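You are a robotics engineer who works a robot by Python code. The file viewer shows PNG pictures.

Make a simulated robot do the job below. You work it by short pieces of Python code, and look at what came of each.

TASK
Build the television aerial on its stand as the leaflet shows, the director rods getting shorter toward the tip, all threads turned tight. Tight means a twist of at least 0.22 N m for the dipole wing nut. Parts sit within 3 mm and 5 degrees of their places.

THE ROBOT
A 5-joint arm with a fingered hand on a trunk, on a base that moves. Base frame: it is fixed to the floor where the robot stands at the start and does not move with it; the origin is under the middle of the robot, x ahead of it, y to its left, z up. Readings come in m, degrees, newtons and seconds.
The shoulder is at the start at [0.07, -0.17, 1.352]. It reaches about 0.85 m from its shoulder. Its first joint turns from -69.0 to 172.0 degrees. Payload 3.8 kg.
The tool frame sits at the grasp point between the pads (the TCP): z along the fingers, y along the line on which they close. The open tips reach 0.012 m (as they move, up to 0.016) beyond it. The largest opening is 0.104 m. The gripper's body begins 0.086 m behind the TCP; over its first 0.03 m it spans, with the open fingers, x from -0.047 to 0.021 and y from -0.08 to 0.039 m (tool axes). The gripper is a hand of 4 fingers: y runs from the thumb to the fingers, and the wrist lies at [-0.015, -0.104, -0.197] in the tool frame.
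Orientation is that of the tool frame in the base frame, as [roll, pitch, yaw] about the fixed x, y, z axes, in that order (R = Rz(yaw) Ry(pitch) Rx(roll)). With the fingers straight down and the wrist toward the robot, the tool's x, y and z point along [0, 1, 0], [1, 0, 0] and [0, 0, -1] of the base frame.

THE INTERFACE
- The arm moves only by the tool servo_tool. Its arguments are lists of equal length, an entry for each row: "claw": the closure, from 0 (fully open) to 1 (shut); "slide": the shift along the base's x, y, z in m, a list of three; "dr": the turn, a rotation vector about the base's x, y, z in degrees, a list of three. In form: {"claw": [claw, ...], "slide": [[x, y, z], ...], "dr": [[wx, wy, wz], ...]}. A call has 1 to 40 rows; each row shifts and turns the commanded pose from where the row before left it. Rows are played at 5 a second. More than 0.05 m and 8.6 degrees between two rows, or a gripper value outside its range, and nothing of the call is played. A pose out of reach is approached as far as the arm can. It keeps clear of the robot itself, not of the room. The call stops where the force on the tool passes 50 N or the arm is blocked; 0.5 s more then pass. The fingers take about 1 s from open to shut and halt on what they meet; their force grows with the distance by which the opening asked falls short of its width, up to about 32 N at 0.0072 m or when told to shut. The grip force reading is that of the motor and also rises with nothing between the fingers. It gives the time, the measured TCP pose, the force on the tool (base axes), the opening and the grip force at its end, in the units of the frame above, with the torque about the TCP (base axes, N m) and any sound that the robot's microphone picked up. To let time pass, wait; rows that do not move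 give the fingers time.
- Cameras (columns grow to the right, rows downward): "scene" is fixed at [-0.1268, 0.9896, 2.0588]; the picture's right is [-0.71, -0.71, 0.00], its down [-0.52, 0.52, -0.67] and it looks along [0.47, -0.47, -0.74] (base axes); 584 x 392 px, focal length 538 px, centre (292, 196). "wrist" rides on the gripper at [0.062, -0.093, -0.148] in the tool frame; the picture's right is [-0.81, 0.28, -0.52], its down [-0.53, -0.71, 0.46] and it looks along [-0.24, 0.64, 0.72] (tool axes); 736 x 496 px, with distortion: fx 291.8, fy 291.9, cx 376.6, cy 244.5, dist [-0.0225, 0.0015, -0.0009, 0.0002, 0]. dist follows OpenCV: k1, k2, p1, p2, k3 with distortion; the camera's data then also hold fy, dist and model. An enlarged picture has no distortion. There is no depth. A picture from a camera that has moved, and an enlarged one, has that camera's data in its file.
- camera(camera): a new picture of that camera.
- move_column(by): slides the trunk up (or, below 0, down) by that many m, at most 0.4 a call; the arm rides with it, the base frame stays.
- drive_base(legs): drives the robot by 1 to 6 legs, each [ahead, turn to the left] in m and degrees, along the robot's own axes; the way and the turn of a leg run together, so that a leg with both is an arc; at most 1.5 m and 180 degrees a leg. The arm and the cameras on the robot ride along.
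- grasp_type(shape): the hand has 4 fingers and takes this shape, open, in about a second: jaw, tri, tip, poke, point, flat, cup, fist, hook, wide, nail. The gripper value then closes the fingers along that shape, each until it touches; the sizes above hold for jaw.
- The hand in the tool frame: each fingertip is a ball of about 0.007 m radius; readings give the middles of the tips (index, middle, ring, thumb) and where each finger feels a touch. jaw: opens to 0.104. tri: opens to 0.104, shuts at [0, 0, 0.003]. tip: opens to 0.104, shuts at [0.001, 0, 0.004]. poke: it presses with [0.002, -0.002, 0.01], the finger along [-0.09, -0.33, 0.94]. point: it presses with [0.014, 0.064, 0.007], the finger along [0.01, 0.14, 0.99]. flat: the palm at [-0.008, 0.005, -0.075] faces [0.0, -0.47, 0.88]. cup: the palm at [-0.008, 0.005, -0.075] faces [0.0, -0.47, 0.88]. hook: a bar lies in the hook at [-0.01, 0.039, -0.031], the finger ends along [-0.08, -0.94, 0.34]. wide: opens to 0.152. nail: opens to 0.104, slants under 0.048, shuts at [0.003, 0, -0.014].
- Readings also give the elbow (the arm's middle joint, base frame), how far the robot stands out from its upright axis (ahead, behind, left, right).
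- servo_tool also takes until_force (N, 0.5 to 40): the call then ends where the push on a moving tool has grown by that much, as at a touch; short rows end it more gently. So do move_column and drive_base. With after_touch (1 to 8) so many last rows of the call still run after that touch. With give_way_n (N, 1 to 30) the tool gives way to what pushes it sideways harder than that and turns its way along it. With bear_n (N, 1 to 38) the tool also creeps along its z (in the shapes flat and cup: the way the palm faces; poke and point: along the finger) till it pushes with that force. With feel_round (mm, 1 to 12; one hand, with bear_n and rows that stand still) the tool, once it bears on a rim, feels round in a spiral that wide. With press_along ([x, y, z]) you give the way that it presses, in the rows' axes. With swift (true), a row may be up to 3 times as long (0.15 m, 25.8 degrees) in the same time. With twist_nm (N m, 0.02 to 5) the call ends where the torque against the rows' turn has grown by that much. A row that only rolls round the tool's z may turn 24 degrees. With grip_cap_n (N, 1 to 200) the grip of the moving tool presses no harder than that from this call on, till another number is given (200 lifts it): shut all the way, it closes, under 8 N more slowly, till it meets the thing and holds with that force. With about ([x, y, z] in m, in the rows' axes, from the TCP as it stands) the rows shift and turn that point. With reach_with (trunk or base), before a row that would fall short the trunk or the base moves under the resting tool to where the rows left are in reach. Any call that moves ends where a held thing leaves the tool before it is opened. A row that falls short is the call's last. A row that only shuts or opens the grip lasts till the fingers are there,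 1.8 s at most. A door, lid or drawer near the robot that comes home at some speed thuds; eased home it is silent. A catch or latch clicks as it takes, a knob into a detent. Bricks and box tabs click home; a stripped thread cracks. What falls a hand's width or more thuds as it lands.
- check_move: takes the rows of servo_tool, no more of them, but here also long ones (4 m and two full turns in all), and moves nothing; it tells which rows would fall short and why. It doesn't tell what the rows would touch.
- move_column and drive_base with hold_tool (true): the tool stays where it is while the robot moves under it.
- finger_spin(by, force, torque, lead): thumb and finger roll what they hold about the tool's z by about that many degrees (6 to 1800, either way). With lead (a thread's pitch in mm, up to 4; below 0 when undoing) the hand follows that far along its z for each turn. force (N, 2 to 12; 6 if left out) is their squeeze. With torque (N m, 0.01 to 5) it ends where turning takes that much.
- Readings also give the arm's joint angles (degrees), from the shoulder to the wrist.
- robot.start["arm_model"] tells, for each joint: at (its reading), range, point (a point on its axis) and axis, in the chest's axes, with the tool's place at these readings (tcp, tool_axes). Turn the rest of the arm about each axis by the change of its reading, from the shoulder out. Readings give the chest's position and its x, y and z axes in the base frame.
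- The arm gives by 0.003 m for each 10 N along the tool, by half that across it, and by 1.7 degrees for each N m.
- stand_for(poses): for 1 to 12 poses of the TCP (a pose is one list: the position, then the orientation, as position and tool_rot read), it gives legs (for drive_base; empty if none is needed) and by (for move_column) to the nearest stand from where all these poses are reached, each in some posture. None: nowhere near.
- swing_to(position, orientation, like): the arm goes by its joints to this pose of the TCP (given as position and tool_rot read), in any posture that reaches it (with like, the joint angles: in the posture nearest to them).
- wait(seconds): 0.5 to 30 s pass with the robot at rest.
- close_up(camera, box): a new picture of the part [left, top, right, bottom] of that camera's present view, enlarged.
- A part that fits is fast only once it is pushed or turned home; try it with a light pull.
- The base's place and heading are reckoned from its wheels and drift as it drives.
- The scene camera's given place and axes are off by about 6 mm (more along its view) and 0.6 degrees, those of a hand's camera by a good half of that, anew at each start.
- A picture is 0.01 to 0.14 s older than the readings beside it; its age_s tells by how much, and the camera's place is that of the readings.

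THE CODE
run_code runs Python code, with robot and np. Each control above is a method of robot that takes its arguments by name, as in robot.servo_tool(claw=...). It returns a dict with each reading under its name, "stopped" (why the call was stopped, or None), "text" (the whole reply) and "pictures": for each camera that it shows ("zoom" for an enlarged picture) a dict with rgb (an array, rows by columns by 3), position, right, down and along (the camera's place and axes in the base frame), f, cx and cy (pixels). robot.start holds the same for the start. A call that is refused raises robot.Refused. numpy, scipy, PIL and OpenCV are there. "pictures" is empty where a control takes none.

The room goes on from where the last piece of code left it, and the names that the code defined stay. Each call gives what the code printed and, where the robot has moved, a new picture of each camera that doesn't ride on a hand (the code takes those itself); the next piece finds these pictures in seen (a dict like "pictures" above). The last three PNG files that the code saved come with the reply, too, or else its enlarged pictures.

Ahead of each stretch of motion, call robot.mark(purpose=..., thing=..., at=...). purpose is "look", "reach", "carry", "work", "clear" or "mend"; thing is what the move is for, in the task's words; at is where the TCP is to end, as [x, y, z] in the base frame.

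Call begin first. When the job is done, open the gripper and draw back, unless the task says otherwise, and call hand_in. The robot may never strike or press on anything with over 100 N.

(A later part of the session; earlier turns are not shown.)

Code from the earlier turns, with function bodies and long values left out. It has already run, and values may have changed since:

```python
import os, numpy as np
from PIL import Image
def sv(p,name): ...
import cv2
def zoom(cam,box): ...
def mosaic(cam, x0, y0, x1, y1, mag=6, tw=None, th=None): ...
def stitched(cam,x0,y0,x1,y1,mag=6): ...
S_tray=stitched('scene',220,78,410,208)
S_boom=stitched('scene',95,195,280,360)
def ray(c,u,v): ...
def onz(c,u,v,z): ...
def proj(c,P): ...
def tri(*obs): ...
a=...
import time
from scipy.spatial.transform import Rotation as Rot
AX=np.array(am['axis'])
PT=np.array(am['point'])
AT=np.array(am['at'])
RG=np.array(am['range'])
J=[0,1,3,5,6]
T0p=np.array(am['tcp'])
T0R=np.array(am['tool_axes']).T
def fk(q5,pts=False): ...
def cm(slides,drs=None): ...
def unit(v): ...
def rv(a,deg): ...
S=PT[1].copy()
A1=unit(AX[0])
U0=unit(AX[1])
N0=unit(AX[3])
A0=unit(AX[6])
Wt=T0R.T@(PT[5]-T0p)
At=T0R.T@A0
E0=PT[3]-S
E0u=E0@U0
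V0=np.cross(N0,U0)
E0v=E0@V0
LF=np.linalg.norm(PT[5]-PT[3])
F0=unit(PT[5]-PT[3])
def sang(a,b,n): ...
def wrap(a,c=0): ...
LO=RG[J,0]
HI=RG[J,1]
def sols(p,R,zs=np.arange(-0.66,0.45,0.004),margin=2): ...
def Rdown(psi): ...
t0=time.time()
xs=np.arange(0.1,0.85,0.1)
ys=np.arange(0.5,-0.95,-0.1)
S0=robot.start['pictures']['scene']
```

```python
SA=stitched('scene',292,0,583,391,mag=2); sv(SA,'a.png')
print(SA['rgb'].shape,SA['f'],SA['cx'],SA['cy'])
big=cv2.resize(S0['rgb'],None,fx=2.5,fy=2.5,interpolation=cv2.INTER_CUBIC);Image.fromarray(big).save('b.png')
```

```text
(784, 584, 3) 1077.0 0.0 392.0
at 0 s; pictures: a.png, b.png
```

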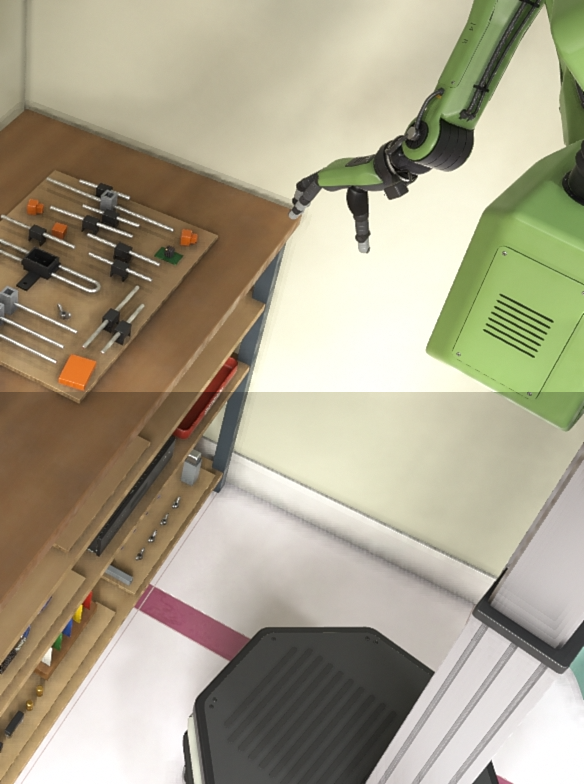

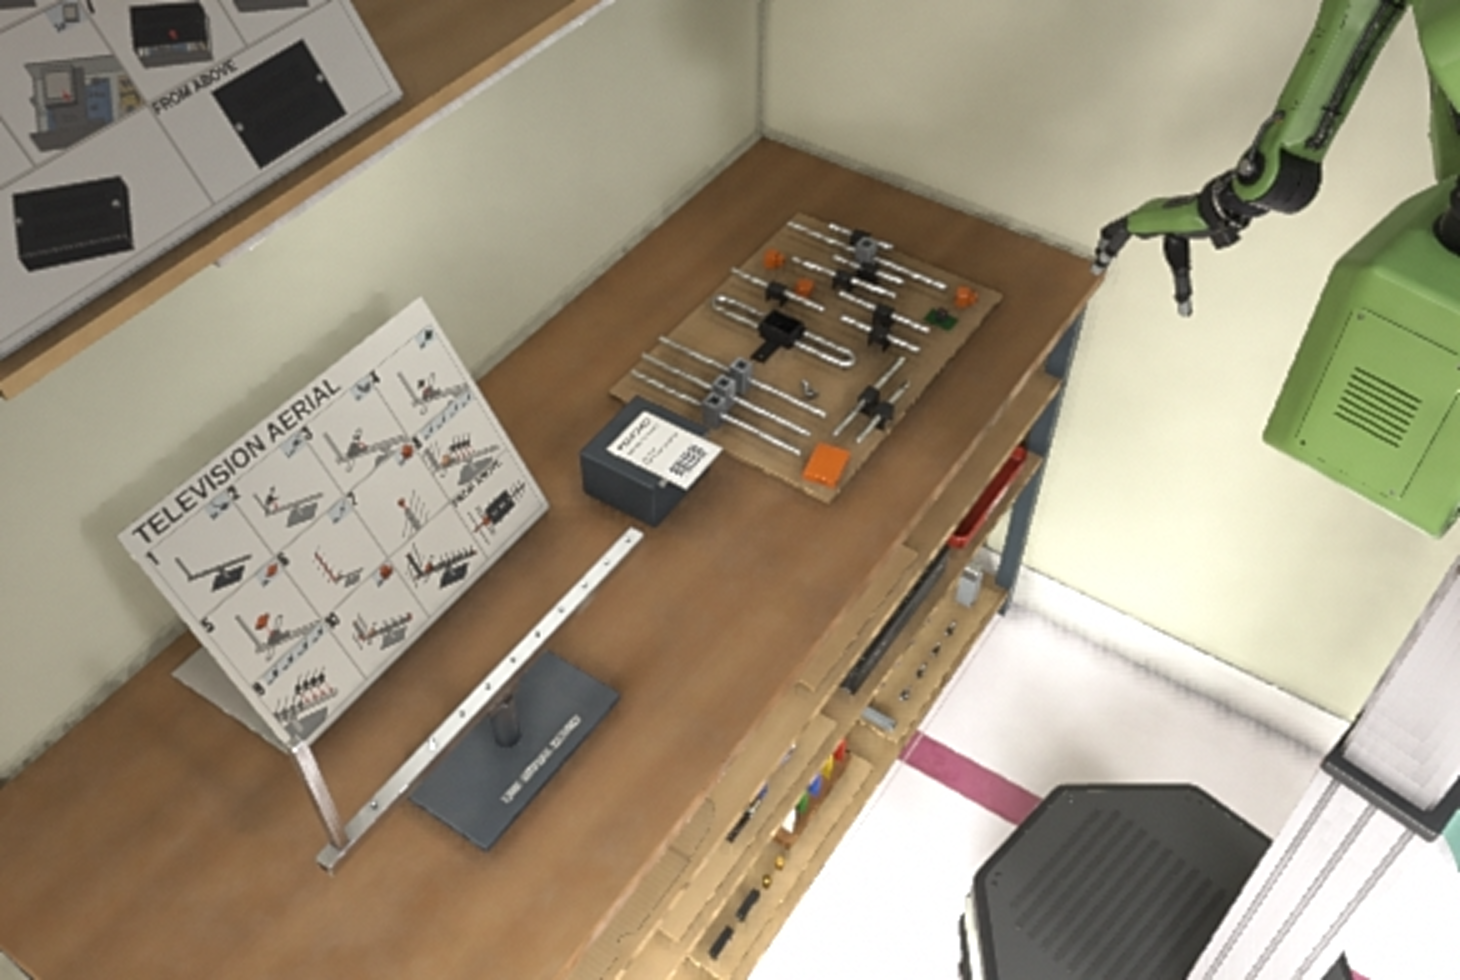

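```python
TH=10.7
RT=rv([0,0,1],TH)
def T(p): return np.asarray(p)@RT
def B(p): return np.asarray(p)@RT.T
def s0(u,v,z): return T(onz(S0,u/2.5,v/2.5,z))
for n,(u,v,z) in {'corner':(764,137,.815),'tab right':(1105,262,.815),'floor wall a':(1020,600,0),'floor wall b':(1330,750,0),'leg':(1003,615,0),'shelf low':(830,900,.1),'back wall':(30,775,.815),'left end':(0,945,.815),
 'base1':(1060,785,.25),'base2':(1190,785,.25),'base3':(975,880,.25),'base4':(1270,845,.25),
 'leaf top l':(118,537,1.1),'leaf top r':(420,297,1.1),'leaf bot r':(550,512,.815),'leaf bot l':(300,745,.815),
 'shelf a':(5,390,1.3),'shelf b':(600,5,1.3),'box1':(655,524,.815),'box2':(582,490,.815)}.items(): print(n,s0(u,v,z))
for z in (1.05,1.08,1.1,1.12,1.15): print(z,s0(118,537,z),s0(420,297,z))
for z in (0.86,0.87,0.88,0.89): print('box',z,[T(onz(S_tray,*p,z)) for p in [(72,617),(208,482),(385,578),(250,703)]])
print('boom')
for z in (0.915,0.92,0.925,0.93): print(z,[T(onz(S_boom,*p,z))[:2] for p in [(205,898),(960,106)]])
print('post',T(onz(S_boom,649,603,0.825)),[T(onz(S_boom,*p,0.825)) for p in [(597,866),(919,496),(412,742),(743,390)]])
parts={'lid':(665,643,.838),'R1':(393,493,.868),'R2':(417,450,.868),'R3':(459,408,.868),'R4':(759,119,.868),'dip':(553,305,.85),'nut':(623,470,.833),'pcb':(940,280,.84),'cap':(611,214,.84),'plugA':(531,140,.84),'plugB':(992,230,.84),
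'Da':(765,478,.853),'Db':(801,516,.853),'Dc':(545,221,.853),'Dd':(792,329,.853),'De':(802,273,.853),'Df':(705,192,.853),'Dg':(765,173,.853),'Dh':(746,96,.853)}
for k,v in parts.items(): print(k,T(onz(S_tray,*v)))
rods={'Da':((682,576),(846,394)),'Db':((739,591),(861,449)),'Dc':((438,181),(655,273)),'Dd':((700,295),(886,373)),'De':((696,237),(911,326)),'Df':((586,155),(829,241)),'Dg':((683,150),(849,210)),'Dh':((672,75),(820,126))}
for k,(a,b) in rods.items():
    A_,B_=T(onz(S_tray,*a,.847)),T(onz(S_tray,*b,.847));d=B_-A_;print(k,np.linalg.norm(d),np.degrees(np.arctan2(d[1],d[0])),(A_+B_)/2)
```

```text
corner [ 1.0861 -0.6059  0.815 ]
tab right [ 0.4932 -0.6173  0.815 ]
floor wall a [ 0.4889 -0.6204  0.    ]
floor wall b [-0.1074 -0.6274  0.    ]
leg [ 0.4997 -0.5697  0.    ]
shelf low [0.4517 0.1485 0.1   ]
back wall [1.0713 0.8116 0.815 ]
left end [0.9386 0.9432 0.815 ]
base1 [ 0.2306 -0.1397  0.25  ]
base2 [ 0.0683 -0.2505  0.25  ]
base3 [0.2657 0.0701 0.25  ]
base4 [-0.0653 -0.2222  0.25  ]
leaf top l [0.9854 0.6499 1.1   ]
leaf top r [0.9926 0.2358 1.1   ]
leaf bot r [0.8555 0.2218 0.815 ]
leaf bot l [0.865  0.6269 0.815 ]
shelf a [0.9959 0.6717 1.3   ]
shelf b [ 0.9829 -0.0966  1.3   ]
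box1 [0.7375 0.1647 0.815 ]
box2 [0.8458 0.1711 0.815 ]
1.05 [1.0337 0.6319 1.05  ] [1.0413 0.1961 1.05  ]
1.08 [1.0047 0.6427 1.08  ] [1.012  0.2199 1.08  ]
1.1 [0.9854 0.6499 1.1   ] [0.9926 0.2358 1.1   ]
1.12 [0.9661 0.6572 1.12  ] [0.9731 0.2516 1.12  ]
1.15 [0.9371 0.668  1.15  ] [0.9439 0.2754 1.15  ]
box 0.86 [array([0.8589, 0.1528, 0.86  ]), array([0.8613, 0.0337, 0.86  ]), array([0.7423, 0.0392, 0.86  ]), array([0.748 , 0.1492, 0.86  ])]
box 0.87 [array([0.8522, 0.1598, 0.87  ]), array([0.8546, 0.0417, 0.87  ]), array([0.7366, 0.0472, 0.87  ]), array([0.7422, 0.1563, 0.87  ])]
box 0.88 [array([0.8455, 0.1668, 0.88  ]), array([0.8479, 0.0497, 0.88  ]), array([0.7309, 0.0552, 0.88  ]), array([0.7365, 0.1633, 0.88  ])]
box 0.89 [array([0.8389, 0.1739, 0.89  ]), array([0.8413, 0.0578, 0.89  ]), array([0.7252, 0.0632, 0.89  ]), array([0.7307, 0.1704, 0.89  ])]
boom
0.915 [array([0.6918, 0.7315]), array([0.6925, 0.2517])]
0.92 [array([0.689 , 0.7326]), array([0.6898, 0.2549])]
0.925 [array([0.6862, 0.7338]), array([0.687 , 0.2582])]
0.93 [array([0.6835, 0.7349]), array([0.6842, 0.2614])]
post [0.6825 0.5004 0.825 ] [array([0.6177, 0.6087, 0.825 ]), array([0.6183, 0.3887, 0.825 ]), array([0.7211, 0.6097, 0.825 ]), array([0.7214, 0.3884, 0.825 ])]
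lid [ 0.6079 -0.0216  0.838 ]
R1 [ 0.7702 -0.0083  0.868 ]
R2 [ 0.7784 -0.0427  0.868 ]
R3 [ 0.7784 -0.0828  0.868 ]
R4 [ 0.7726 -0.3932  0.868 ]
dip [ 0.7933 -0.2007  0.85  ]
nut [ 0.6973 -0.1238  0.833 ]
pcb [ 0.6267 -0.3551  0.84  ]
cap [ 0.8155 -0.2984  0.84  ]
plugA [ 0.8928 -0.3304  0.84  ]
plugB [ 0.623  -0.4121  0.84  ]
Da [ 0.6206 -0.1433  0.853 ]
Db [ 0.59   -0.1289  0.853 ]
Dc [ 0.8358 -0.2575  0.853 ]
Dd [ 0.6693 -0.2563  0.853 ]
De [ 0.6889 -0.3016  0.853 ]
Df [ 0.7726 -0.3329  0.853 ]
Dg [ 0.7524 -0.3681  0.853 ]
Dh [ 0.7995 -0.4257  0.853 ]
Da 0.17201305048957885 -90.48156945964271 [ 0.621  -0.1463  0.847 ]
Db 0.13046377598786085 -89.88031869799583 [ 0.5916 -0.1329  0.847 ]
Dc 0.15030414097982817 -179.53085194698534 [ 0.837  -0.2597  0.847 ]
Dd 0.1200606302124925 -179.20573557166725 [ 0.6705 -0.2592  0.847 ]
De 0.14109718683127254 -179.34327148102432 [ 0.6885 -0.302   0.847 ]
Df 0.16006544922131685 -175.56171075488112 [ 0.7731 -0.3355  0.847 ]
Dg 0.11007302692080911 -176.4372934770044 [ 0.7526 -0.3695  0.847 ]
Dh 0.10045975707177707 -175.82193049652247 [ 0.8014 -0.4289  0.847 ]
at 0 s; pictures: none, as the robot has not moved
```

```python
xs=np.arange(-0.3,0.81,0.05);ys=np.arange(0.0,-0.92,-0.05)
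from PIL import ImageDraw
def mapimg(Rf,title):
    cw,ch=26,22
    im=Image.new('RGB',(cw*len(xs)+40,ch*len(ys)+30),'white');d=ImageDraw.Draw(im);d.text((0,0),title,fill='black')
    for i,x in enumerate(xs): d.text((40+i*cw,12),'%d'%round(x*100),fill='blue')
    for j,y in enumerate(ys):
        d.text((0,26+j*ch),'%d'%round(y*100),fill='blue')
        for i,x in enumerate(xs):
            ss=sorted(sols([x,y],Rf,zs=np.arange(-0.66,0.3,0.01),margin=4),key=lambda s:s[0])
            for k,s in enumerate(ss[:2]):
                d.text((40+i*cw,26+j*ch+k*10),'%d'%round(s[0]*100),fill='black' if s[0]<-0.1 else 'red')
    return np.array(im)
t0=time.time()
ims=[mapimg(Rdown(p),'psi %d'%p) for p in (-120,-90,-60,-30,0,30,45,60,90)]
Image.fromarray(np.vstack([np.hstack(ims[i:i+3]) for i in (0,3,6)])).save('a.png');print(time.time()-t0)
```

```text
21.40571141242981
at 0 s; pictures: a.png
```

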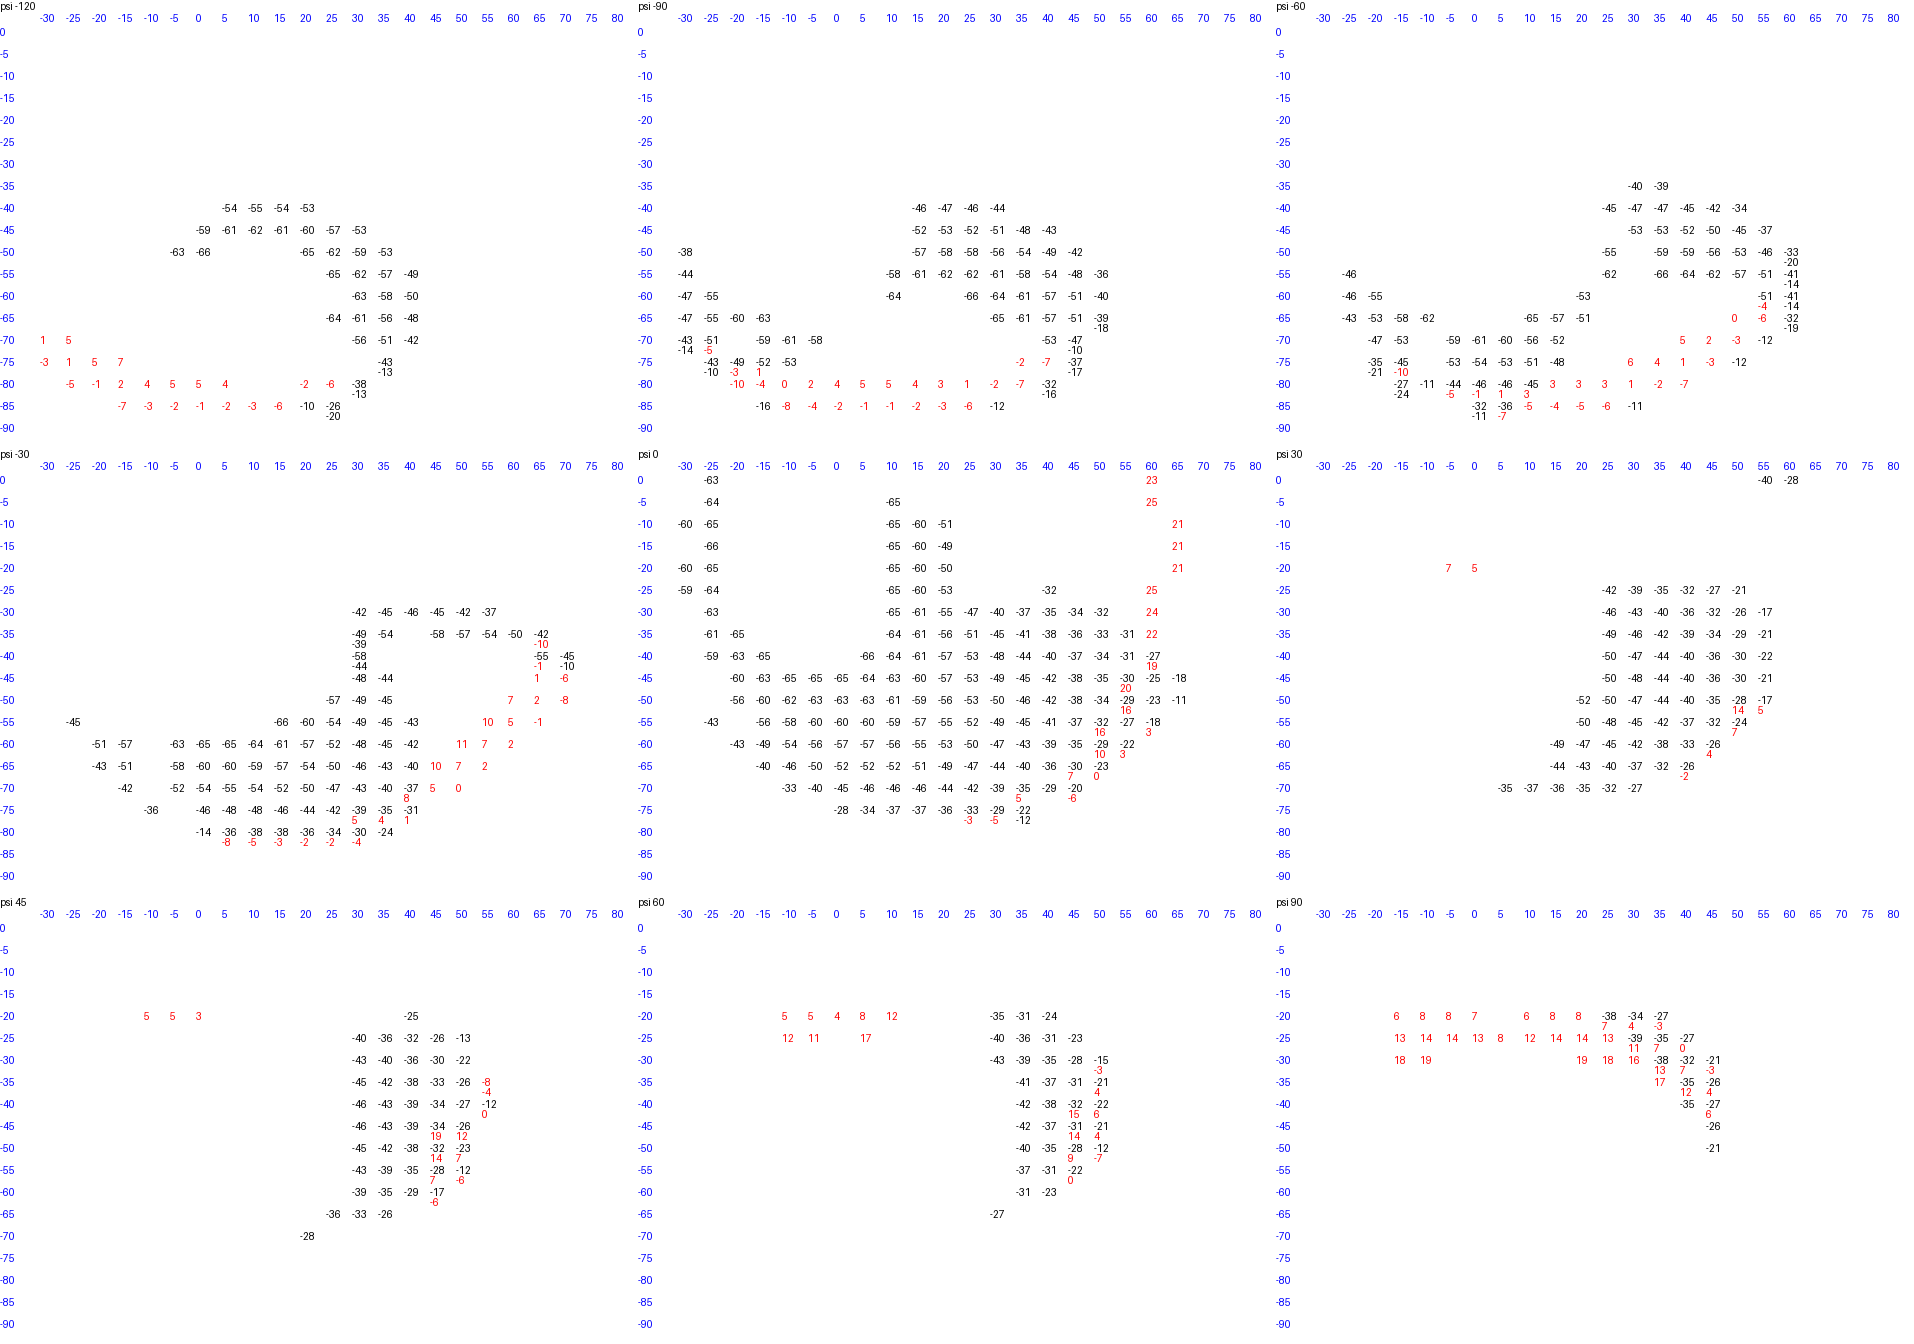

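```python
for psi,pts in ((0,[(-.1,-.66),(0,-.57),(0,-.66),(0,-.72),(.1,-.66),(.2,-.57),(.3,-.57),(.4,-.57),(.5,-.57),(.55,-.55)]),(-90,[(.3,-.5),(.4,-.57),(.5,-.57),(.35,-.66),(-.1,-.7),(-.2,-.66)]),(-30,[(.3,-.65),(.2,-.7),(.35,-.5),(.6,-.35)]),(-60,[(.1,-.7),(.45,-.5),(.6,-.5)]),(30,[(.15,-.65),(.25,-.65),(.4,-.5)]),(45,[(.3,-.6),(.4,-.5)])):
    for p in pts:
        for z,q,E in sols(p,Rdown(psi)):
            if z<-0.1: print(psi,p,round(z,3),q.round(0),E.round(2))
p=B([0.793,-0.2,0.86]);
def rpy(R): return Rot.from_matrix(R).as_euler('xyz',degrees=True)
r=robot.stand_for(poses=[list(p)+list(rpy(RT@Rdown(90)))]);print(r)
r=robot.stand_for(poses=[list(p)+list(rpy(RT@Rdown(0)))]);print(r)
```

```text
0 (-0.1, -0.66) -0.442 [-53.  54.   6.  84.  54.] [-0.07 -0.44 -0.14]
0 (0, -0.57) -0.591 [-53.  48.  45.  45.  48.] [-0.09 -0.42 -0.16]
0 (0, -0.66) -0.507 [-53.  57.  29.  61.  57.] [-0.06 -0.45 -0.13]
0 (0, -0.72) -0.4 [-53.  65.  12.  78.  65.] [-0.03 -0.48 -0.11]
0 (0.1, -0.66) -0.511 [-53.  64.  44.  46.  64.] [-0.03 -0.47 -0.11]
0 (0.2, -0.57) -0.541 [-53.  66.  72.  18.  66.] [-0.02 -0.48 -0.11]
0 (0.3, -0.57) -0.481 [-53.  80.  79.  11.  80.] [ 0.04 -0.5  -0.06]
0 (0.4, -0.57) -0.407 [-53.  97.  80.  10.  97.] [ 0.12 -0.51  0.  ]
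0 (0.5, -0.57) -0.314 [-53. 115.  72.  18. 115.] [ 0.2  -0.48  0.06]
0 (0.55, -0.55) -0.267 [-53. 123.  68.  22. 123.] [ 0.24 -0.45  0.09]
-90 (0.3, -0.5) -0.564 [-17.  38.  91. -77. 101.] [ 0.02 -0.38 -0.26]
-90 (0.4, -0.57) -0.553 [  7.  37.  64. -69.  86.] [ 0.13 -0.37 -0.27]
-90 (0.5, -0.57) -0.382 [ 27.  40.  71. -92.  73.] [ 0.21 -0.39 -0.22]
-90 (0.35, -0.66) -0.609 [ 21.  39.  21. -37.  77.] [ 0.19 -0.38 -0.24]
-90 (-0.1, -0.7) -0.61 [-40.  44.  24.   6. 116.] [-0.06 -0.41 -0.21]
-90 (-0.2, -0.66) -0.593 [158. 141.  23. -41. -76.] [-0.06 -0.38 -0.23]
-30 (0.3, -0.65) -0.465 [-55.  84.  75.  -2. 109.] [ 0.06 -0.51 -0.04]
-30 (0.2, -0.7) -0.496 [-51.  72.  57.  14.  95.] [ 0.01 -0.49 -0.09]
-30 (0.35, -0.5) -0.45 [-58.  94. 106. -33. 119.] [ 0.11 -0.51 -0.01]
-30 (0.6, -0.35) -0.496 [ 22.  18.  70. -60.  28.] [ 0.22 -0.27 -0.29]
-60 (0.1, -0.7) -0.564 [-47.  59.  55.  -3. 106.] [-0.04 -0.46 -0.14]
-60 (0.45, -0.5) -0.564 [  4.  32.  71. -57.  63.] [ 0.12 -0.35 -0.28]
-60 (0.6, -0.5) -0.328 [ 38.  33.  71. -85.  45.] [ 0.27 -0.35 -0.21]
-60 (0.6, -0.5) -0.204 [  49.   35.   77. -101.   38.] [ 0.3  -0.36 -0.16]
30 (0.15, -0.65) -0.441 [-61.  77.  46.  62.  52.] [ 0.02 -0.5  -0.06]
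30 (0.25, -0.65) -0.403 [-58.  87.  49.  58.  62.] [ 0.07 -0.51 -0.03]
30 (0.4, -0.5) -0.396 [-53. 101.  83.  25.  77.] [ 0.14 -0.5   0.02]
45 (0.3, -0.6) -0.392 [-60.  95.  57.  58.  57.] [ 0.11 -0.51 -0.01]
45 (0.4, -0.5) -0.375 [-55. 105.  77.  39.  68.] [ 0.16 -0.5   0.03]
{'stopped': None, 'text': 'legs: None\nby: None', 'legs': None, 'by': None, 'pictures': {}}
{'stopped': None, 'text': 'legs: [[0.0, 26.6], [0.1677, 0.0], [0.0, 3.4]]\nby: -0.1', 'legs': [[0.0, 26.6], [0.1677, 0.0], [0.0, 3.4]], 'by': -0.1, 'pictures': {}}
at 0 s; pictures: scene
```

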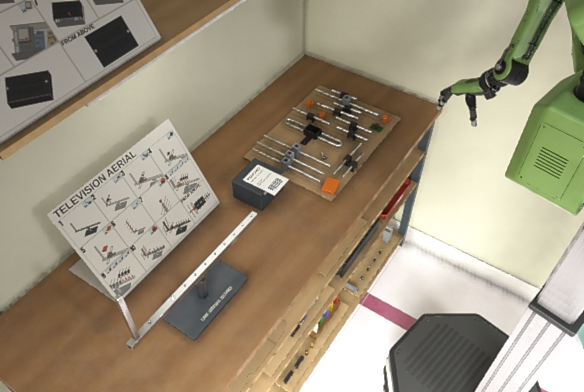

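```python
Wf=robot.camera(camera='wrist')['pictures']['wrist']
za=zoom('wrist',[0,200,400,470]); sv(za,'a.png')
zb=zoom('scene',[270,220,520,390]); sv(zb,'b.png')
```

```text
at 0 s; pictures: a.png, b.png
```

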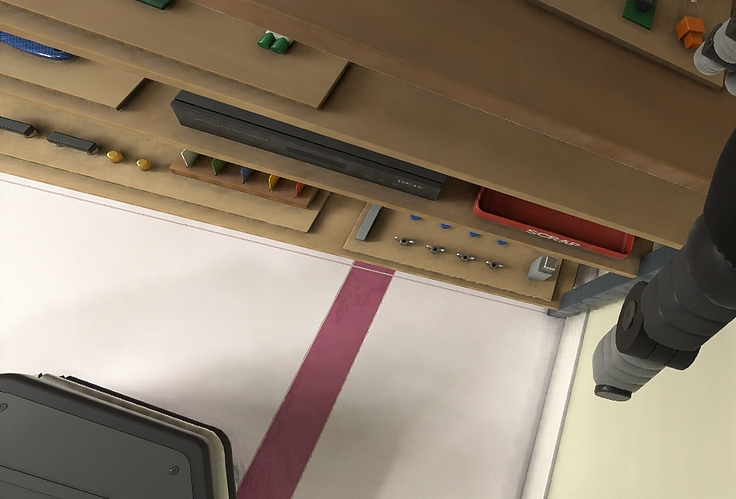

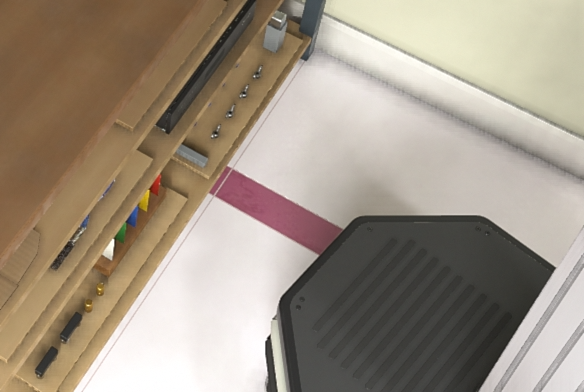

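```python
for n,a,b in [('tray corner',(345,248),(210,176)),('tray2 corner',(308,230),(187,197)),('upper tray',(319,107),(133,127)),('leg foot',(549,315),(305,58)),('screw',(174,469),(372,229)),('screw2',(2,408),(300,302)),('mid tray',(118,107),(153,158))]:
    P,e=tri((za,*a),(zb,*b));print(n,T(P),P,e)
print(T(onz(za,523,498,0)),T(onz(za,563,320,0)))
for z in (0.2,0.25,0.3): print(z,[onz(zb,*p,z)[:2] for p in [(358,215),(483,216),(279,298),(267,340)]],[onz(za,*p,z)[:2] for p in [(228,432),(65,376),(235,498)]])
```

```text
tray corner [ 0.5004 -0.1651  0.0867] [ 0.5224 -0.0693  0.0867] [6.8, 6.8]
tray2 corner [ 0.5127 -0.1014  0.0901] [ 0.5226 -0.0045  0.0901] [6.5, 6.5]
upper tray [ 0.6253 -0.0569  0.2935] [0.625  0.0602 0.2935] [9.6, 9.6]
leg foot [ 0.4914 -0.5689  0.0047] [ 0.5885 -0.4678  0.0047] [11.6, 11.6]
screw [ 0.1989 -0.1276  0.2574] [ 0.2191 -0.0884  0.2574] [4.1, 4.1]
screw2 [0.2362 0.0458 0.2455] [0.2236 0.0889 0.2455] [6.8, 6.8]
mid tray [0.5072 0.0688 0.4469] [0.4856 0.1617 0.4469] [5.0, 5.0]
[ 0.1791 -0.6122  0.    ] [ 0.4774 -0.6033  0.    ]
0.2 [array([ 0.2661, -0.1261]), array([ 0.1161, -0.2736]), array([0.2669, 0.0871]), array([0.2363, 0.1563])] [array([ 0.2549, -0.1078]), array([0.2536, 0.0766]), array([ 0.2017, -0.1605])]
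0.25 [array([ 0.2555, -0.0961]), array([ 0.1095, -0.2396]), array([0.2563, 0.1113]), array([0.2265, 0.1787])] [array([ 0.2581, -0.1121]), array([0.2569, 0.0629]), array([ 0.2077, -0.1621])]
0.3 [array([ 0.2449, -0.0661]), array([ 0.103 , -0.2057]), array([0.2457, 0.1356]), array([0.2168, 0.2011])] [array([ 0.2613, -0.1164]), array([0.2601, 0.0491]), array([ 0.2136, -0.1637])]
at 0 s; pictures: none, as the robot has not moved
```

```python
ST={'r':robot.start}
LOG=[]
def upd(r):
    if 'position' in r:
        ST['r']=r; LOG.append({k:v for k,v in r.items() if k not in('pictures','text')})
    return r
def cur():
    r=ST['r'];return T(r['position']),RT.T@Rot.from_euler('xyz',r['tool_rot'],degrees=True).as_matrix()
def chest():
    r=ST['r'];return T(r['chest position']),RT.T@np.array(r['chest axes']).T
def curq(): return np.array(ST['r']['joint angles'])[J]
def basepose():
    x,y,h=ST['r']['robot x, y, heading'];p=T([x,y,0]);return np.array([p[0],p[1],h-TH])
def show(r=None):
    r=r or ST['r'];p,R=cur();c,C=chest();pm,Rm=fk(curq())
    psi=np.degrees(np.arctan2(R[1,1],R[0,1]))
    print('t%.1f'%r['clock'],'tcp',p,'psi %.2f'%psi,'z-axis',R[:,2],'q',curq(),'base',basepose().round(3),'chestz %.4f'%c[2],'F',(T(r['contact_force'])).round(1),'gap',r['finger_gap'],'grip',r['gripper_force'],'model err',((C@pm+c-p)*1000).round(1),'STOP:',r['stopped'])
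def mark(purpose,thing,at): robot.mark(purpose=purpose,thing=thing,at=[float(x) for x in B(at)])
mark('reach','dipole',[0.793,-0.2,0.87])
r=upd(robot.drive_base(legs=[[0.185,100.7],[-0.385,0]]));print(r['text']);show()
```

```text
clock: 7.3
position: [0.3395, 0.2022, 1.0273]
tool_rot: [-179.9, 0.0, -169.4]
contact_force: [0.3, 0.6, -0.7]
ft_torque: [0.02, -0.01, -0.03]
finger_gap: 0.1035
gripper_force: 0.0
shape: jaw
fingertips: [[0.0064, 0.0568, 0.0029], [-0.0116, 0.0591, 0.0042], [-0.0285, 0.0599, -0.0006], [-0.0003, -0.0586, 0.002]]
joint angles: [-53.0, 138.2, 0.0, 137.9, 0.0, -47.9, 138.2]
elbow: [0.5009, 0.1118, 1.4803]
trunk travel left (down, up): [-0.804, 0.136]
robot x, y, heading: [0.1633, -0.2455, 101.1]
stands out: [0.485, 0.272, 0.309, 0.474]
chest position: [0.1655, -0.2451, 1.3511]
chest axes: [[-0.1836, 0.983, -0.0007], [-0.983, -0.1836, 0.0002], [0.0001, 0.0007, 1.0]]
cut short: leg 1
t7.3 tcp [0.3711 0.1357 1.0273] psi 89.90 z-axis [-0.     -0.0017 -1.    ] q [-53.  138.2 137.9 -47.9 138.2] base [ 0.115 -0.272 90.4  ] chestz 1.3511 F [ 0.4  0.5 -0.7] gap 0.1035 grip 0.0 model err [0.5 0.7 0.2] STOP: None
at 7 s; pictures: scene
```

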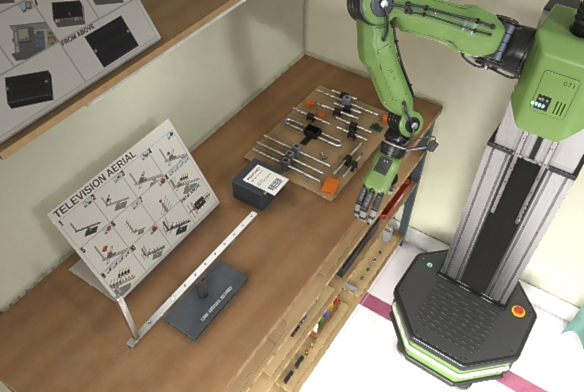

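```python
def cam(name='wrist'): return robot.camera(camera=name)['pictures'][name]
W1=cam(); sv(W1,'a.png')
def ptab(c,P): return proj(c,B(P))
print(ptab(W1,[0.683,0.26,0.93]),ptab(W1,[0.683,0.73,0.93]))
```

```text
[541.0213 354.7738] [524.2056 171.3211]
at 7 s; pictures: a.png
```

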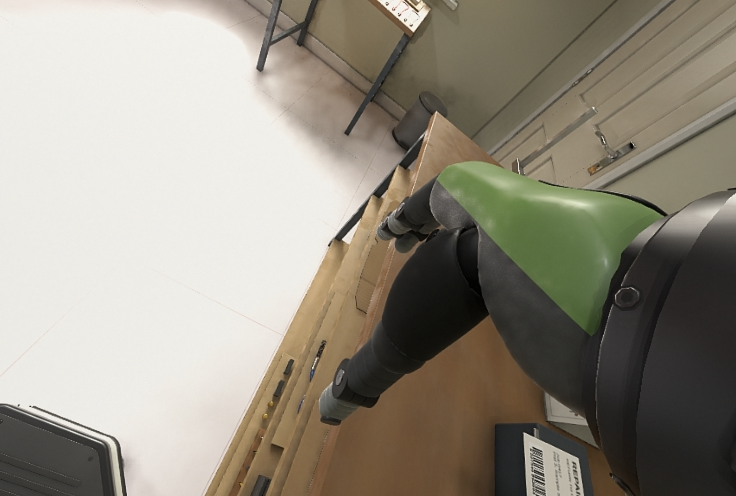

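```python
CL={'v':0.0}
def fkw(q):
    c,C=chest();p,R=fk(q);return C@p+c,C@R
def rows_from(poses,claws=None):
    sl=[];dr=[]
    for (p0,R0),(p1,R1) in zip(poses[:-1],poses[1:]):
        sl.append([float(x) for x in B(p1-p0)]);dr.append([float(x) for x in B(np.degrees(Rot.from_matrix(R1@R0.T).as_rotvec()))])
    if claws is None: claws=[CL['v']]*len(sl)
    return dict(claw=[float(c) for c in claws],slide=sl,dr=dr)
def qpath(qs,vmax=0.04,wmax=7.0,nmin=1):
    """smooth path through joint waypoints -> list of q"""
    qs=np.array(qs,float)
    if len(qs)>2:
        from scipy.interpolate import PchipInterpolator
        d=np.r_[0,np.cumsum(np.linalg.norm(np.diff(qs,axis=0),axis=1))];f=PchipInterpolator(d/d[-1],qs)
    else: f=lambda s:qs[0]+np.asarray(s)[:,None]*(qs[1]-qs[0])
    for n in range(nmin,41):
        s=np.linspace(0,1,n+1);s=0.5*s+0.5*(3*s*s-2*s**3) if n>2 else s
        Q=f(s);P=[fk(q) for q in Q]
        ok=all(np.linalg.norm(a[0]-b[0])<vmax and np.degrees(Rot.from_matrix(b[1]@a[1].T).magnitude())<wmax for a,b in zip(P[:-1],P[1:])) and np.abs(np.diff(Q,axis=0)).max()<11
        if ok: return Q
    raise Exception('too long')
def arm_rows(qs,claw=None,**kw):
    Q=qpath([curq()]+list(qs),**kw);n=len(Q)-1
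    cl=None if claw is None else np.linspace(CL['v'],claw,n+1)[1:]
    return rows_from([fkw(q) for q in Q],cl),Q
def servo(rows,**kw):
    r=upd(robot.servo_tool(**rows,**kw));CL['v']=rows['claw'][-1];return r
def check(rows): return robot.check_move(**rows)['text'].split('\nfingertips')[0]
def solve(p,R,near=None,base=None,margin=2):
    """joint solutions for a table-frame pose; returns (chest z needed,q)"""
    if base is None: c,C=chest()
    else: c=np.array([base[0],base[1],0]);C=rv([0,0,1],base[2])
    d=np.array([p[0]-c[0],p[1]-c[1],-0.45]);pr=C.T@d
    out=[(p[2]-z,q,E) for z,q,E in sols(pr[:2],C.T@R,margin=margin)]
    if near is not None: out.sort(key=lambda s:np.abs(s[1]-near).sum())
    return out
def col(by,**kw): return upd(robot.move_column(by=float(by),**kw))
s=solve([0.793,-0.2,0.865],Rdown(90),curq());print(s)
qd=s[0][1]
rows,Q=arm_rows([qd],claw=0.4);print(len(Q),check(rows))
for q in Q: print(fkw(q)[0])
```

```text
[(1.3607899266322236, array([-52.9985,  63.4513,  37.2346,  52.8565,  63.3474]), array([-0.0334, -0.473 , -0.1149]))]
25 every row is in reach
[0.3716 0.1364 1.0275]
[0.3811 0.1436 1.0234]
[0.3932 0.1517 1.0187]
[0.408  0.1602 1.0134]
[0.4256 0.1685 1.0077]
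[0.4462 0.1759 1.0016]
[0.4695 0.1817 0.9952]
[0.4955 0.1851 0.9885]
[0.5237 0.1854 0.9813]
[0.5536 0.1821 0.9737]
[0.5846 0.1747 0.9656]
[0.6159 0.1627 0.9569]
[0.6466 0.1462 0.9478]
[0.6759 0.1252 0.9383]
[0.703  0.1001 0.9285]
[0.7271 0.0715 0.9185]
[0.7478 0.0401 0.9087]
[0.7647 0.0068 0.8992]
[ 0.7778 -0.0275  0.8902]
[ 0.787  -0.0616  0.8819]
[ 0.7928 -0.0947  0.8745]
[ 0.7957 -0.1259  0.8681]
[ 0.7962 -0.1543  0.8628]
[ 0.7951 -0.1792  0.8585]
[ 0.793  -0.2     0.8552]
at 7 s; pictures: scene
```

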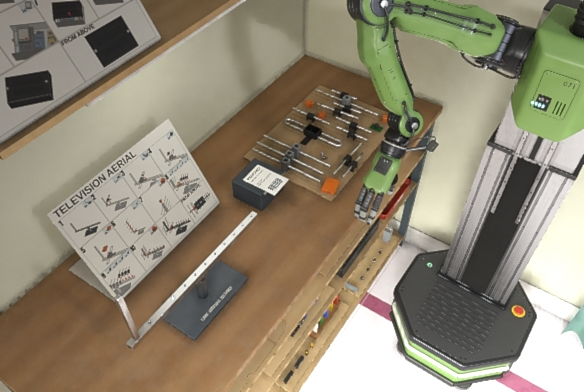

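```python
r=upd(robot.grasp_type(shape='tri'));print(r['fingertips'])
col(0.11);show()
rows,Q=arm_rows([qd],claw=0.4)
r=servo(rows);show();print(r['text'])
W2=cam(); sv(W2,'a.png')
```

```text
[[0.0084, 0.0577, 0.003], [-0.0089, 0.0584, 0.004], [-0.0251, -0.0071, -0.052], [-0.0003, -0.0586, 0.002]]
t10.0 tcp [0.3722 0.1345 1.1387] psi 89.90 z-axis [-0.     -0.0017 -1.    ] q [-53.  138.2 137.9 -47.8 138.2] base [ 0.115 -0.272 90.4  ] chestz 1.4625 F [ 0.1 -0.3  0. ] gap 0.1019 grip 0.1 model err [-2.1  0.2  0.2] STOP: None
t12.5 tcp [0.5726 0.1775 1.0786] psi 89.90 z-axis [-0.0017  0.     -1.    ] q [-53.  109.9  99.9  -9.8 110. ] base [ 0.115 -0.272 90.4  ] chestz 1.4625 F [-1.5 -0.4 -0.4] gap 0.0855 grip 0.0 model err [-1.  -1.4  1.4] STOP: None
clock: 12.5
position: [0.5297, 0.2807, 1.0786]
tool_rot: [-180.0, -0.1, -169.4]
contact_force: [-1.4, -0.7, -0.4]
ft_torque: [0.0, -0.02, -0.03]
finger_gap: 0.0855
gripper_force: 0.0
shape: tri
fingertips: [[0.0089, 0.0499, 0.0039], [-0.0091, 0.05, 0.0033], [-0.0248, -0.0074, -0.0547], [-0.0003, -0.0497, 0.0033]]
joint angles: [-53.0, 109.9, 0.0, 99.9, 0.0, -9.8, 110.0]
elbow: [0.6121, 0.0218, 1.509]
out of reach, approached as far as the arm can: row 10 (row 10: the arm can't take that pose from this posture; short by 0.012 m and 0.0 degrees)
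joints allow a turn about the tool's z of: [0.0, 0.0]
trunk travel left (down, up): [-0.914, 0.026]
robot x, y, heading: [0.1633, -0.2455, 101.1]
stands out: [0.525, 0.272, 0.309, 0.558]
chest position: [0.1647, -0.2471, 1.4625]
chest axes: [[-0.1837, 0.983, 0.0], [-0.983, -0.1837, 0.0004], [0.0004, 0.0, 1.0]]
at 12 s; pictures: scene, a.png
```

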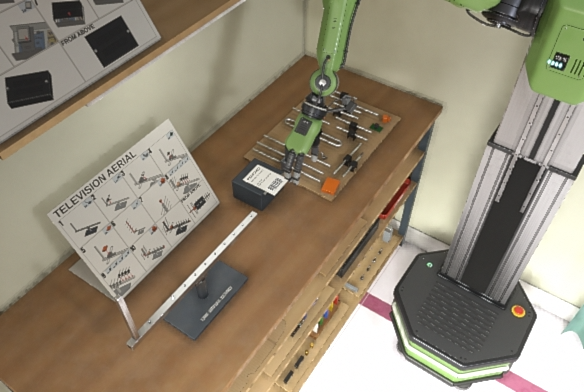

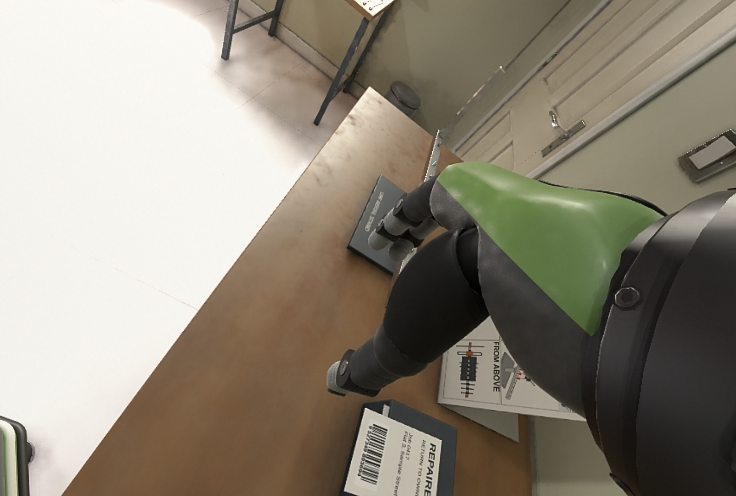

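```python
def jac(q):
    p0,R0=fkw(q);Jm=np.zeros((6,5))
    for k in range(5):
        d=np.zeros(5);d[k]=0.01;p,R=fkw(q+d)
        Jm[:3,k]=(p-p0)*1000/0.01;Jm[3:,k]=np.degrees(Rot.from_matrix(R@R0.T).as_rotvec())/0.01
    return Jm
def normal(q):
    U,s,Vt=np.linalg.svd(jac(q));n=U[:,5];return n/np.linalg.norm(n[:3])*np.sign(n[2]),s
n,s=normal(curq());print(n,s)
for d in (-8,-6,-5,-4,-3,-2,-1,1,2,3,4,5,6,8):
    print(d,cm([B(n[:3]*d/1000)])[:110])
rows,Q=arm_rows([qd],claw=0.4);print(len(Q),check(rows))
rows,Q=arm_rows([qd],claw=0.4,vmax=0.02);print(len(Q),check(rows))
for q in Q[::3]: print(q.round(0),normal(q)[0].round(2))
```

```text
[ 0.0639 -0.5823  0.8104 -1.4966 -0.5771 -0.4752] [11.6222  8.7128  1.4546  0.7002  0.4944]
-8 would fall short: row 1 (row 1: the arm can't take that pose from this posture; short by 0.007 m and 0.0 degre
-6 would fall short: row 1 (row 1: the arm can't take that pose from this posture; short by 0.005 m and 0.0 degre
-5 would fall short: row 1 (row 1: the arm can't take that pose from this posture; short by 0.004 m and 0.0 degre
-4 every row is in reach
-3 every row is in reach
-2 every row is in reach
-1 every row is in reach
1 every row is in reach
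2 every row is in reach
3 would fall short: row 1 (row 1: the arm can't take that pose from this posture; short by 0.004 m and 0.0 degre
4 would fall short: row 1 (row 1: the arm can't take that pose from this posture; short by 0.005 m and 0.0 degre
5 would fall short: row 1 (row 1: the arm can't take that pose from this posture; short by 0.006 m and 0.0 degre
6 would fall short: row 1 (row 1: the arm can't take that pose from this posture; short by 0.007 m and 0.0 degre
8 would fall short: row 1 (row 1: the arm can't take that pose from this posture; short by 0.009 m and 0.0 degre
17 every row is in reach
33 would fall short: row 6, 13, 16, 18, 20, 21, 22, 23, 24, 25, 26, 27, 29, 30, 31, 32 (row 6: the arm can't take that pose from this posture; short by 0.013 m and 0.0 degrees; another posture of the arm reaches the last pose; with reach_with the robot looks for a place from which the rows are in reach)
[-53. 110. 100. -10. 110.] [ 0.06 -0.58  0.81 -1.5  -0.58 -0.48]
[-53. 107.  96.  -6. 107.] [ 0.   -0.6   0.8  -1.13 -0.63 -0.48]
[-53. 103.  91.  -1. 103.] [-0.08 -0.62  0.78 -0.67 -0.75 -0.51]
[-53.  99.  85.   5.  99.] [-0.19 -0.61  0.77 -0.17 -0.96 -0.59]
[-53.  94.  78.  12.  94.] [-0.3  -0.59  0.75  0.29 -1.27 -0.73]
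[-53.  88.  71.  19.  88.] [-0.42 -0.54  0.73  0.65 -1.65 -0.91]
[-53.  83.  64.  26.  83.] [-0.53 -0.46  0.71  0.84 -2.07 -1.13]
[-53.  78.  57.  34.  78.] [-0.62 -0.36  0.7   0.85 -2.48 -1.35]
[-53.  73.  50.  40.  73.] [-0.69 -0.25  0.68  0.71 -2.82 -1.53]
[-53.  69.  44.  46.  69.] [-0.73 -0.14  0.67  0.46 -3.07 -1.66]
[-53.  65.  40.  51.  65.] [-0.76 -0.05  0.65  0.18 -3.22 -1.73]
at 12 s; pictures: scene
```

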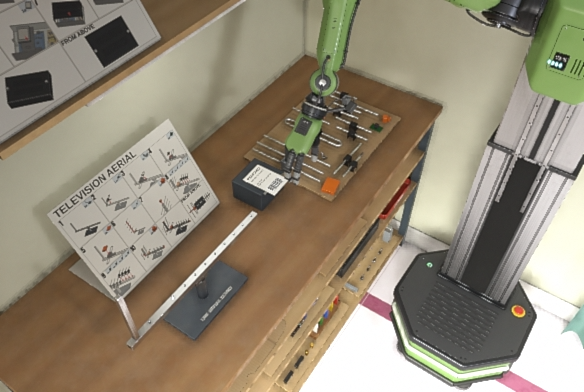

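```python
import re,copy
def nshort(rows):
    t=check(rows)
    if t.startswith('every'): return 0
    m=re.match(r'would fall short: row ([\d, ]+)',t);return len(m.group(1).split(','))
def withoff(rows,d,w=(0,0,0)):
    r=copy.deepcopy(rows);r['slide'][0]=[float(x) for x in np.array(r['slide'][0])+B(d)];r['dr'][0]=[float(x) for x in np.array(r['dr'][0])+B(w)];return r
for vm in (0.045,0.04,0.035,0.03,0.025,0.02,0.017):
    rows,Q=arm_rows([qd],claw=0.4,vmax=vm);print(len(Q),nshort(rows),end='; ')
print()
rows,Q=arm_rows([qd],claw=0.4,vmax=0.02)
for ax in range(3):
    print(ax,[(d,nshort(withoff(rows,np.eye(3)[ax]*d/1000))) for d in (-5,-4,-3,-2,-1,0,1,2,3,4,5)])
```

```text
15 0; 17 0; 19 0; 22 1; 27 15; 33 16; 38 8; 
0 [(-5, 18), (-4, 18), (-3, 13), (-2, 17), (-1, 16), (0, 16), (1, 1), (2, 0), (3, 0), (4, 0), (5, 0)]
1 [(-5, 13), (-4, 13), (-3, 7), (-2, 13), (-1, 11), (0, 16), (1, 2), (2, 0), (3, 0), (4, 0), (5, 0)]
2 [(-5, 10), (-4, 0), (-3, 0), (-2, 0), (-1, 2), (0, 16), (1, 11), (2, 12), (3, 13), (4, 13), (5, 17)]
at 12 s; pictures: scene
```

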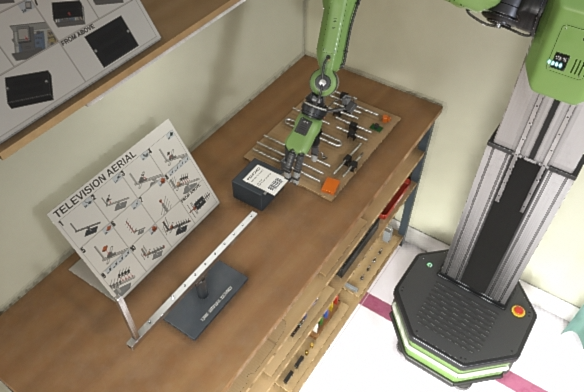

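```python
def ok_last(rows):
    t=check(rows)
    if t.startswith('every'): return True
    m=re.match(r'would fall short: row ([\d, ]+)',t);return str(len(rows['claw'])) not in [s.strip() for s in m.group(1).split(',')]
def addoff(rows,d,spread=True):
    r=copy.deepcopy(rows);n=len(r['claw'])
    for i in range(n):
        w=1/n if spread else float(i==0)
        r['slide'][i]=[float(x) for x in np.array(r['slide'][i])+B(d)*w]
    return r
def centre_off(rows,n3):
    """offset (mm) along n3 that puts the last pose in the middle of the tolerated band"""
    def ok(d):
        r=copy.deepcopy(rows);r['slide'][-1]=[float(x) for x in np.array(r['slide'][-1])+B(n3*d/1000)];return ok_last(r)
    d0=None
    for d in (0,-2,2,-4,4,-6,6):
        if ok(d): d0=d;break
    if d0 is None: return None
    ends=[]
    for sg in (1,-1):
        a,b=d0,d0+sg*12
        for _ in range(5):
            m=(a+b)/2
            if ok(m): a=m
            else: b=m
        ends.append((a+b)/2)
    return (ends[0]+ends[1])/2,abs(ends[0]-ends[1])/2
def zero_rows(n=1): return dict(claw=[float(CL['v'])]*n,slide=[[0.,0.,0.] for _ in range(n)],dr=[[0.,0.,0.] for _ in range(n)])
t0=time.time()
n3=normal(curq())[0][:3];o=centre_off(zero_rows(),n3);print(o,time.time()-t0)
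rows,Q=arm_rows([qd],claw=0.4);rows=addoff(rows,n3*o[0]/1000,False)
print(nshort(rows),centre_off(rows,normal(qd)[0][:3]))
for k in (4,8,12):
    rr={a:b[:k] for a,b in rows.items()};print(k,centre_off(rr,normal(Q[k])[0][:3]))
```

```text
(-1.125, 3.1875) 3.9514431953430176
0 (-2.8125, 3.75)
4 (-0.9375, 2.625)
8 (-0.1875, 3.0)
12 (-0.5625, 3.375)
at 12 s; pictures: scene
```

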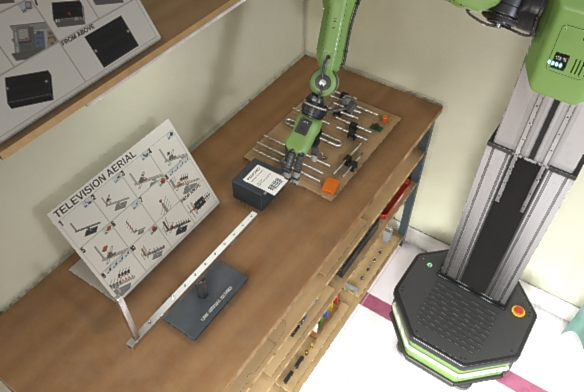

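```python
def plan_arm(qs,claw=None,verbose=True,**kw):
    rows,Q=arm_rows(qs,claw=claw,**kw)
    o0=None
    if len(Q)>4:
        n3=normal(curq())[0][:3];o0=centre_off(zero_rows(),n3)
        if o0: rows=addoff(rows,n3*o0[0]/1000,False)
    n3=normal(Q[-1])[0][:3];o1=centre_off(rows,n3)
    if o1: rows=addoff(rows,n3*o1[0]/1000)
    ns=nshort(rows)
    if verbose: print('rows',len(Q)-1,'centre',o0,o1,'short',ns)
    return rows,ns,Q
def arm(qs,claw=None,sk={},**kw):
    for vm in (0.04,0.045,0.035,0.03):
        k=dict(vmax=vm);k.update(kw)
        rows,ns,Q=plan_arm(qs,claw=claw,**k)
        if ns==0: break
    else: raise Exception('short: '+check(rows))
    r=servo(rows,**sk)
    if 'out of reach' in r['text']: print([l for l in r['text'].split('\n') if 'out of reach' in l])
    return r
r=arm([qd],claw=0.4);show();print(r['fingertips'])
W3=cam(); sv(W3,'a.png')
```

```text
rows 16 centre (-1.125, 3.1875) (-2.8125, 3.75) short 0
["out of reach, approached as far as the arm can: row 9 (row 9: the arm can't take that pose from this posture; short by 0.02 m and 0.0 degrees)"]
t14.6 tcp [0.7558 0.0288 1.0178] psi 89.90 z-axis [ 0.      0.0052 -1.    ] q [-52.8  84.5  65.3  24.7  84.5] base [ 0.115 -0.272 90.4  ] chestz 1.4610 F [0.1 0.8 0. ] gap 0.0608 grip 0.1 model err [-1.1  0.6 -0.8] STOP: None
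[[0.0092, 0.0379, 0.0031], [-0.0091, 0.0374, 0.0044], [-0.0248, -0.0074, -0.0547], [-0.0003, -0.0392, 0.0029]]
at 15 s; pictures: scene, a.png
```

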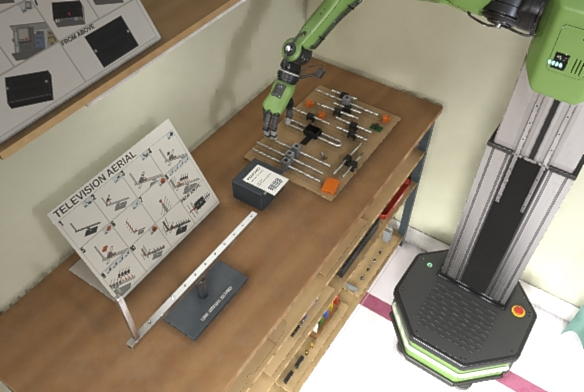

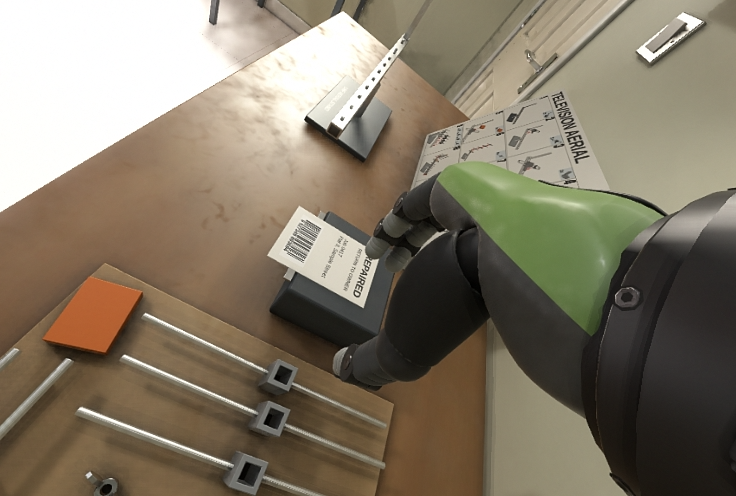

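```python
def hires(name,box,mag=6):
    W,H=(584,392) if name=='scene' else (736,496)
    x0,y0,x1,y1=box;x0=max(x0,0);y0=max(y0,0);x1=min(x1,W);y1=min(y1,H)
    tw,th=W/mag,H/mag
    def starts(a,b,t,L):
        if b-a<=t*0.97: return [min(max((a+b-t)/2,0),L-t)]
        n=int(np.ceil((b-a-t*0.94)/(t*0.88)))+1
        return [min(max(s,0),L-t) for s in np.linspace(a-0.03*t,b-0.97*t,n)]
    Z=[zoom(name,[x,y,min(x+tw,W),min(y+th,H)]) for y in starts(y0,y1,th,H) for x in starts(x0,x1,tw,W)]
    if name=='scene': f0,cx0,cy0=538.5,292.,196.;u0,v0,u1,v1=(x0-cx0)/f0,(y0-cy0)/f0,(x1-cx0)/f0,(y1-cy0)/f0
    else:
        f0=291.8;K=np.array([[291.8,0,376.6],[0,291.9,244.5],[0,0,1.]])
        (u0,v0),(u1,v1)=cv2.undistortPoints(np.array([[[x0,y0]],[[x1,y1]]],float),K,np.array([-0.0225,0.0015,-0.0009,0.0002,0]))[:,0]
    f=f0*mag;Wo,Ho=int((u1-u0)*f),int((v1-v0)*f);cx,cy=-u0*f,-v0*f
    acc=np.zeros((Ho,Wo,3),np.float32);ws=np.zeros((Ho,Wo),np.float32)
    for z in Z:
        s=f/z['f'];h,w=z['rgb'].shape[:2]
        # pixel centres at integer+0.5 in the camera data
        A=np.float32([[s,0,cx-s*z['cx']+0.5*s-0.5],[0,s,cy-s*z['cy']+0.5*s-0.5]])
        wt=np.minimum.outer(np.minimum(np.arange(h)+1,h-np.arange(h)),np.minimum(np.arange(w)+1,w-np.arange(w))).astype(np.float32)
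        wt=cv2.warpAffine(wt,A,(Wo,Ho));im=cv2.warpAffine(z['rgb'].astype(np.float32),A,(Wo,Ho),flags=cv2.INTER_CUBIC,borderMode=cv2.BORDER_REPLICATE)
        acc+=im*wt[...,None];ws+=wt
    c={k:np.array(Z[0][k]) for k in('position','right','down','along')}
    for k in ('position','right','down','along'): c[k]=T(c[k])
    c.update(f=f,cx=cx-0.5,cy=cy-0.5,rgb=np.clip(acc/np.maximum(ws,1e-6)[...,None],0,255).astype(np.uint8),name=name,tcp=cur(),reading=LOG[-1] if LOG else None)
    return c
H3a=hires('wrist',[290,0,450,170],5);sv(H3a,'a.png')
H3b=hires('wrist',[30,250,410,496],3);sv(H3b,'b.png')
```

```text
at 15 s; pictures: a.png, b.png
```

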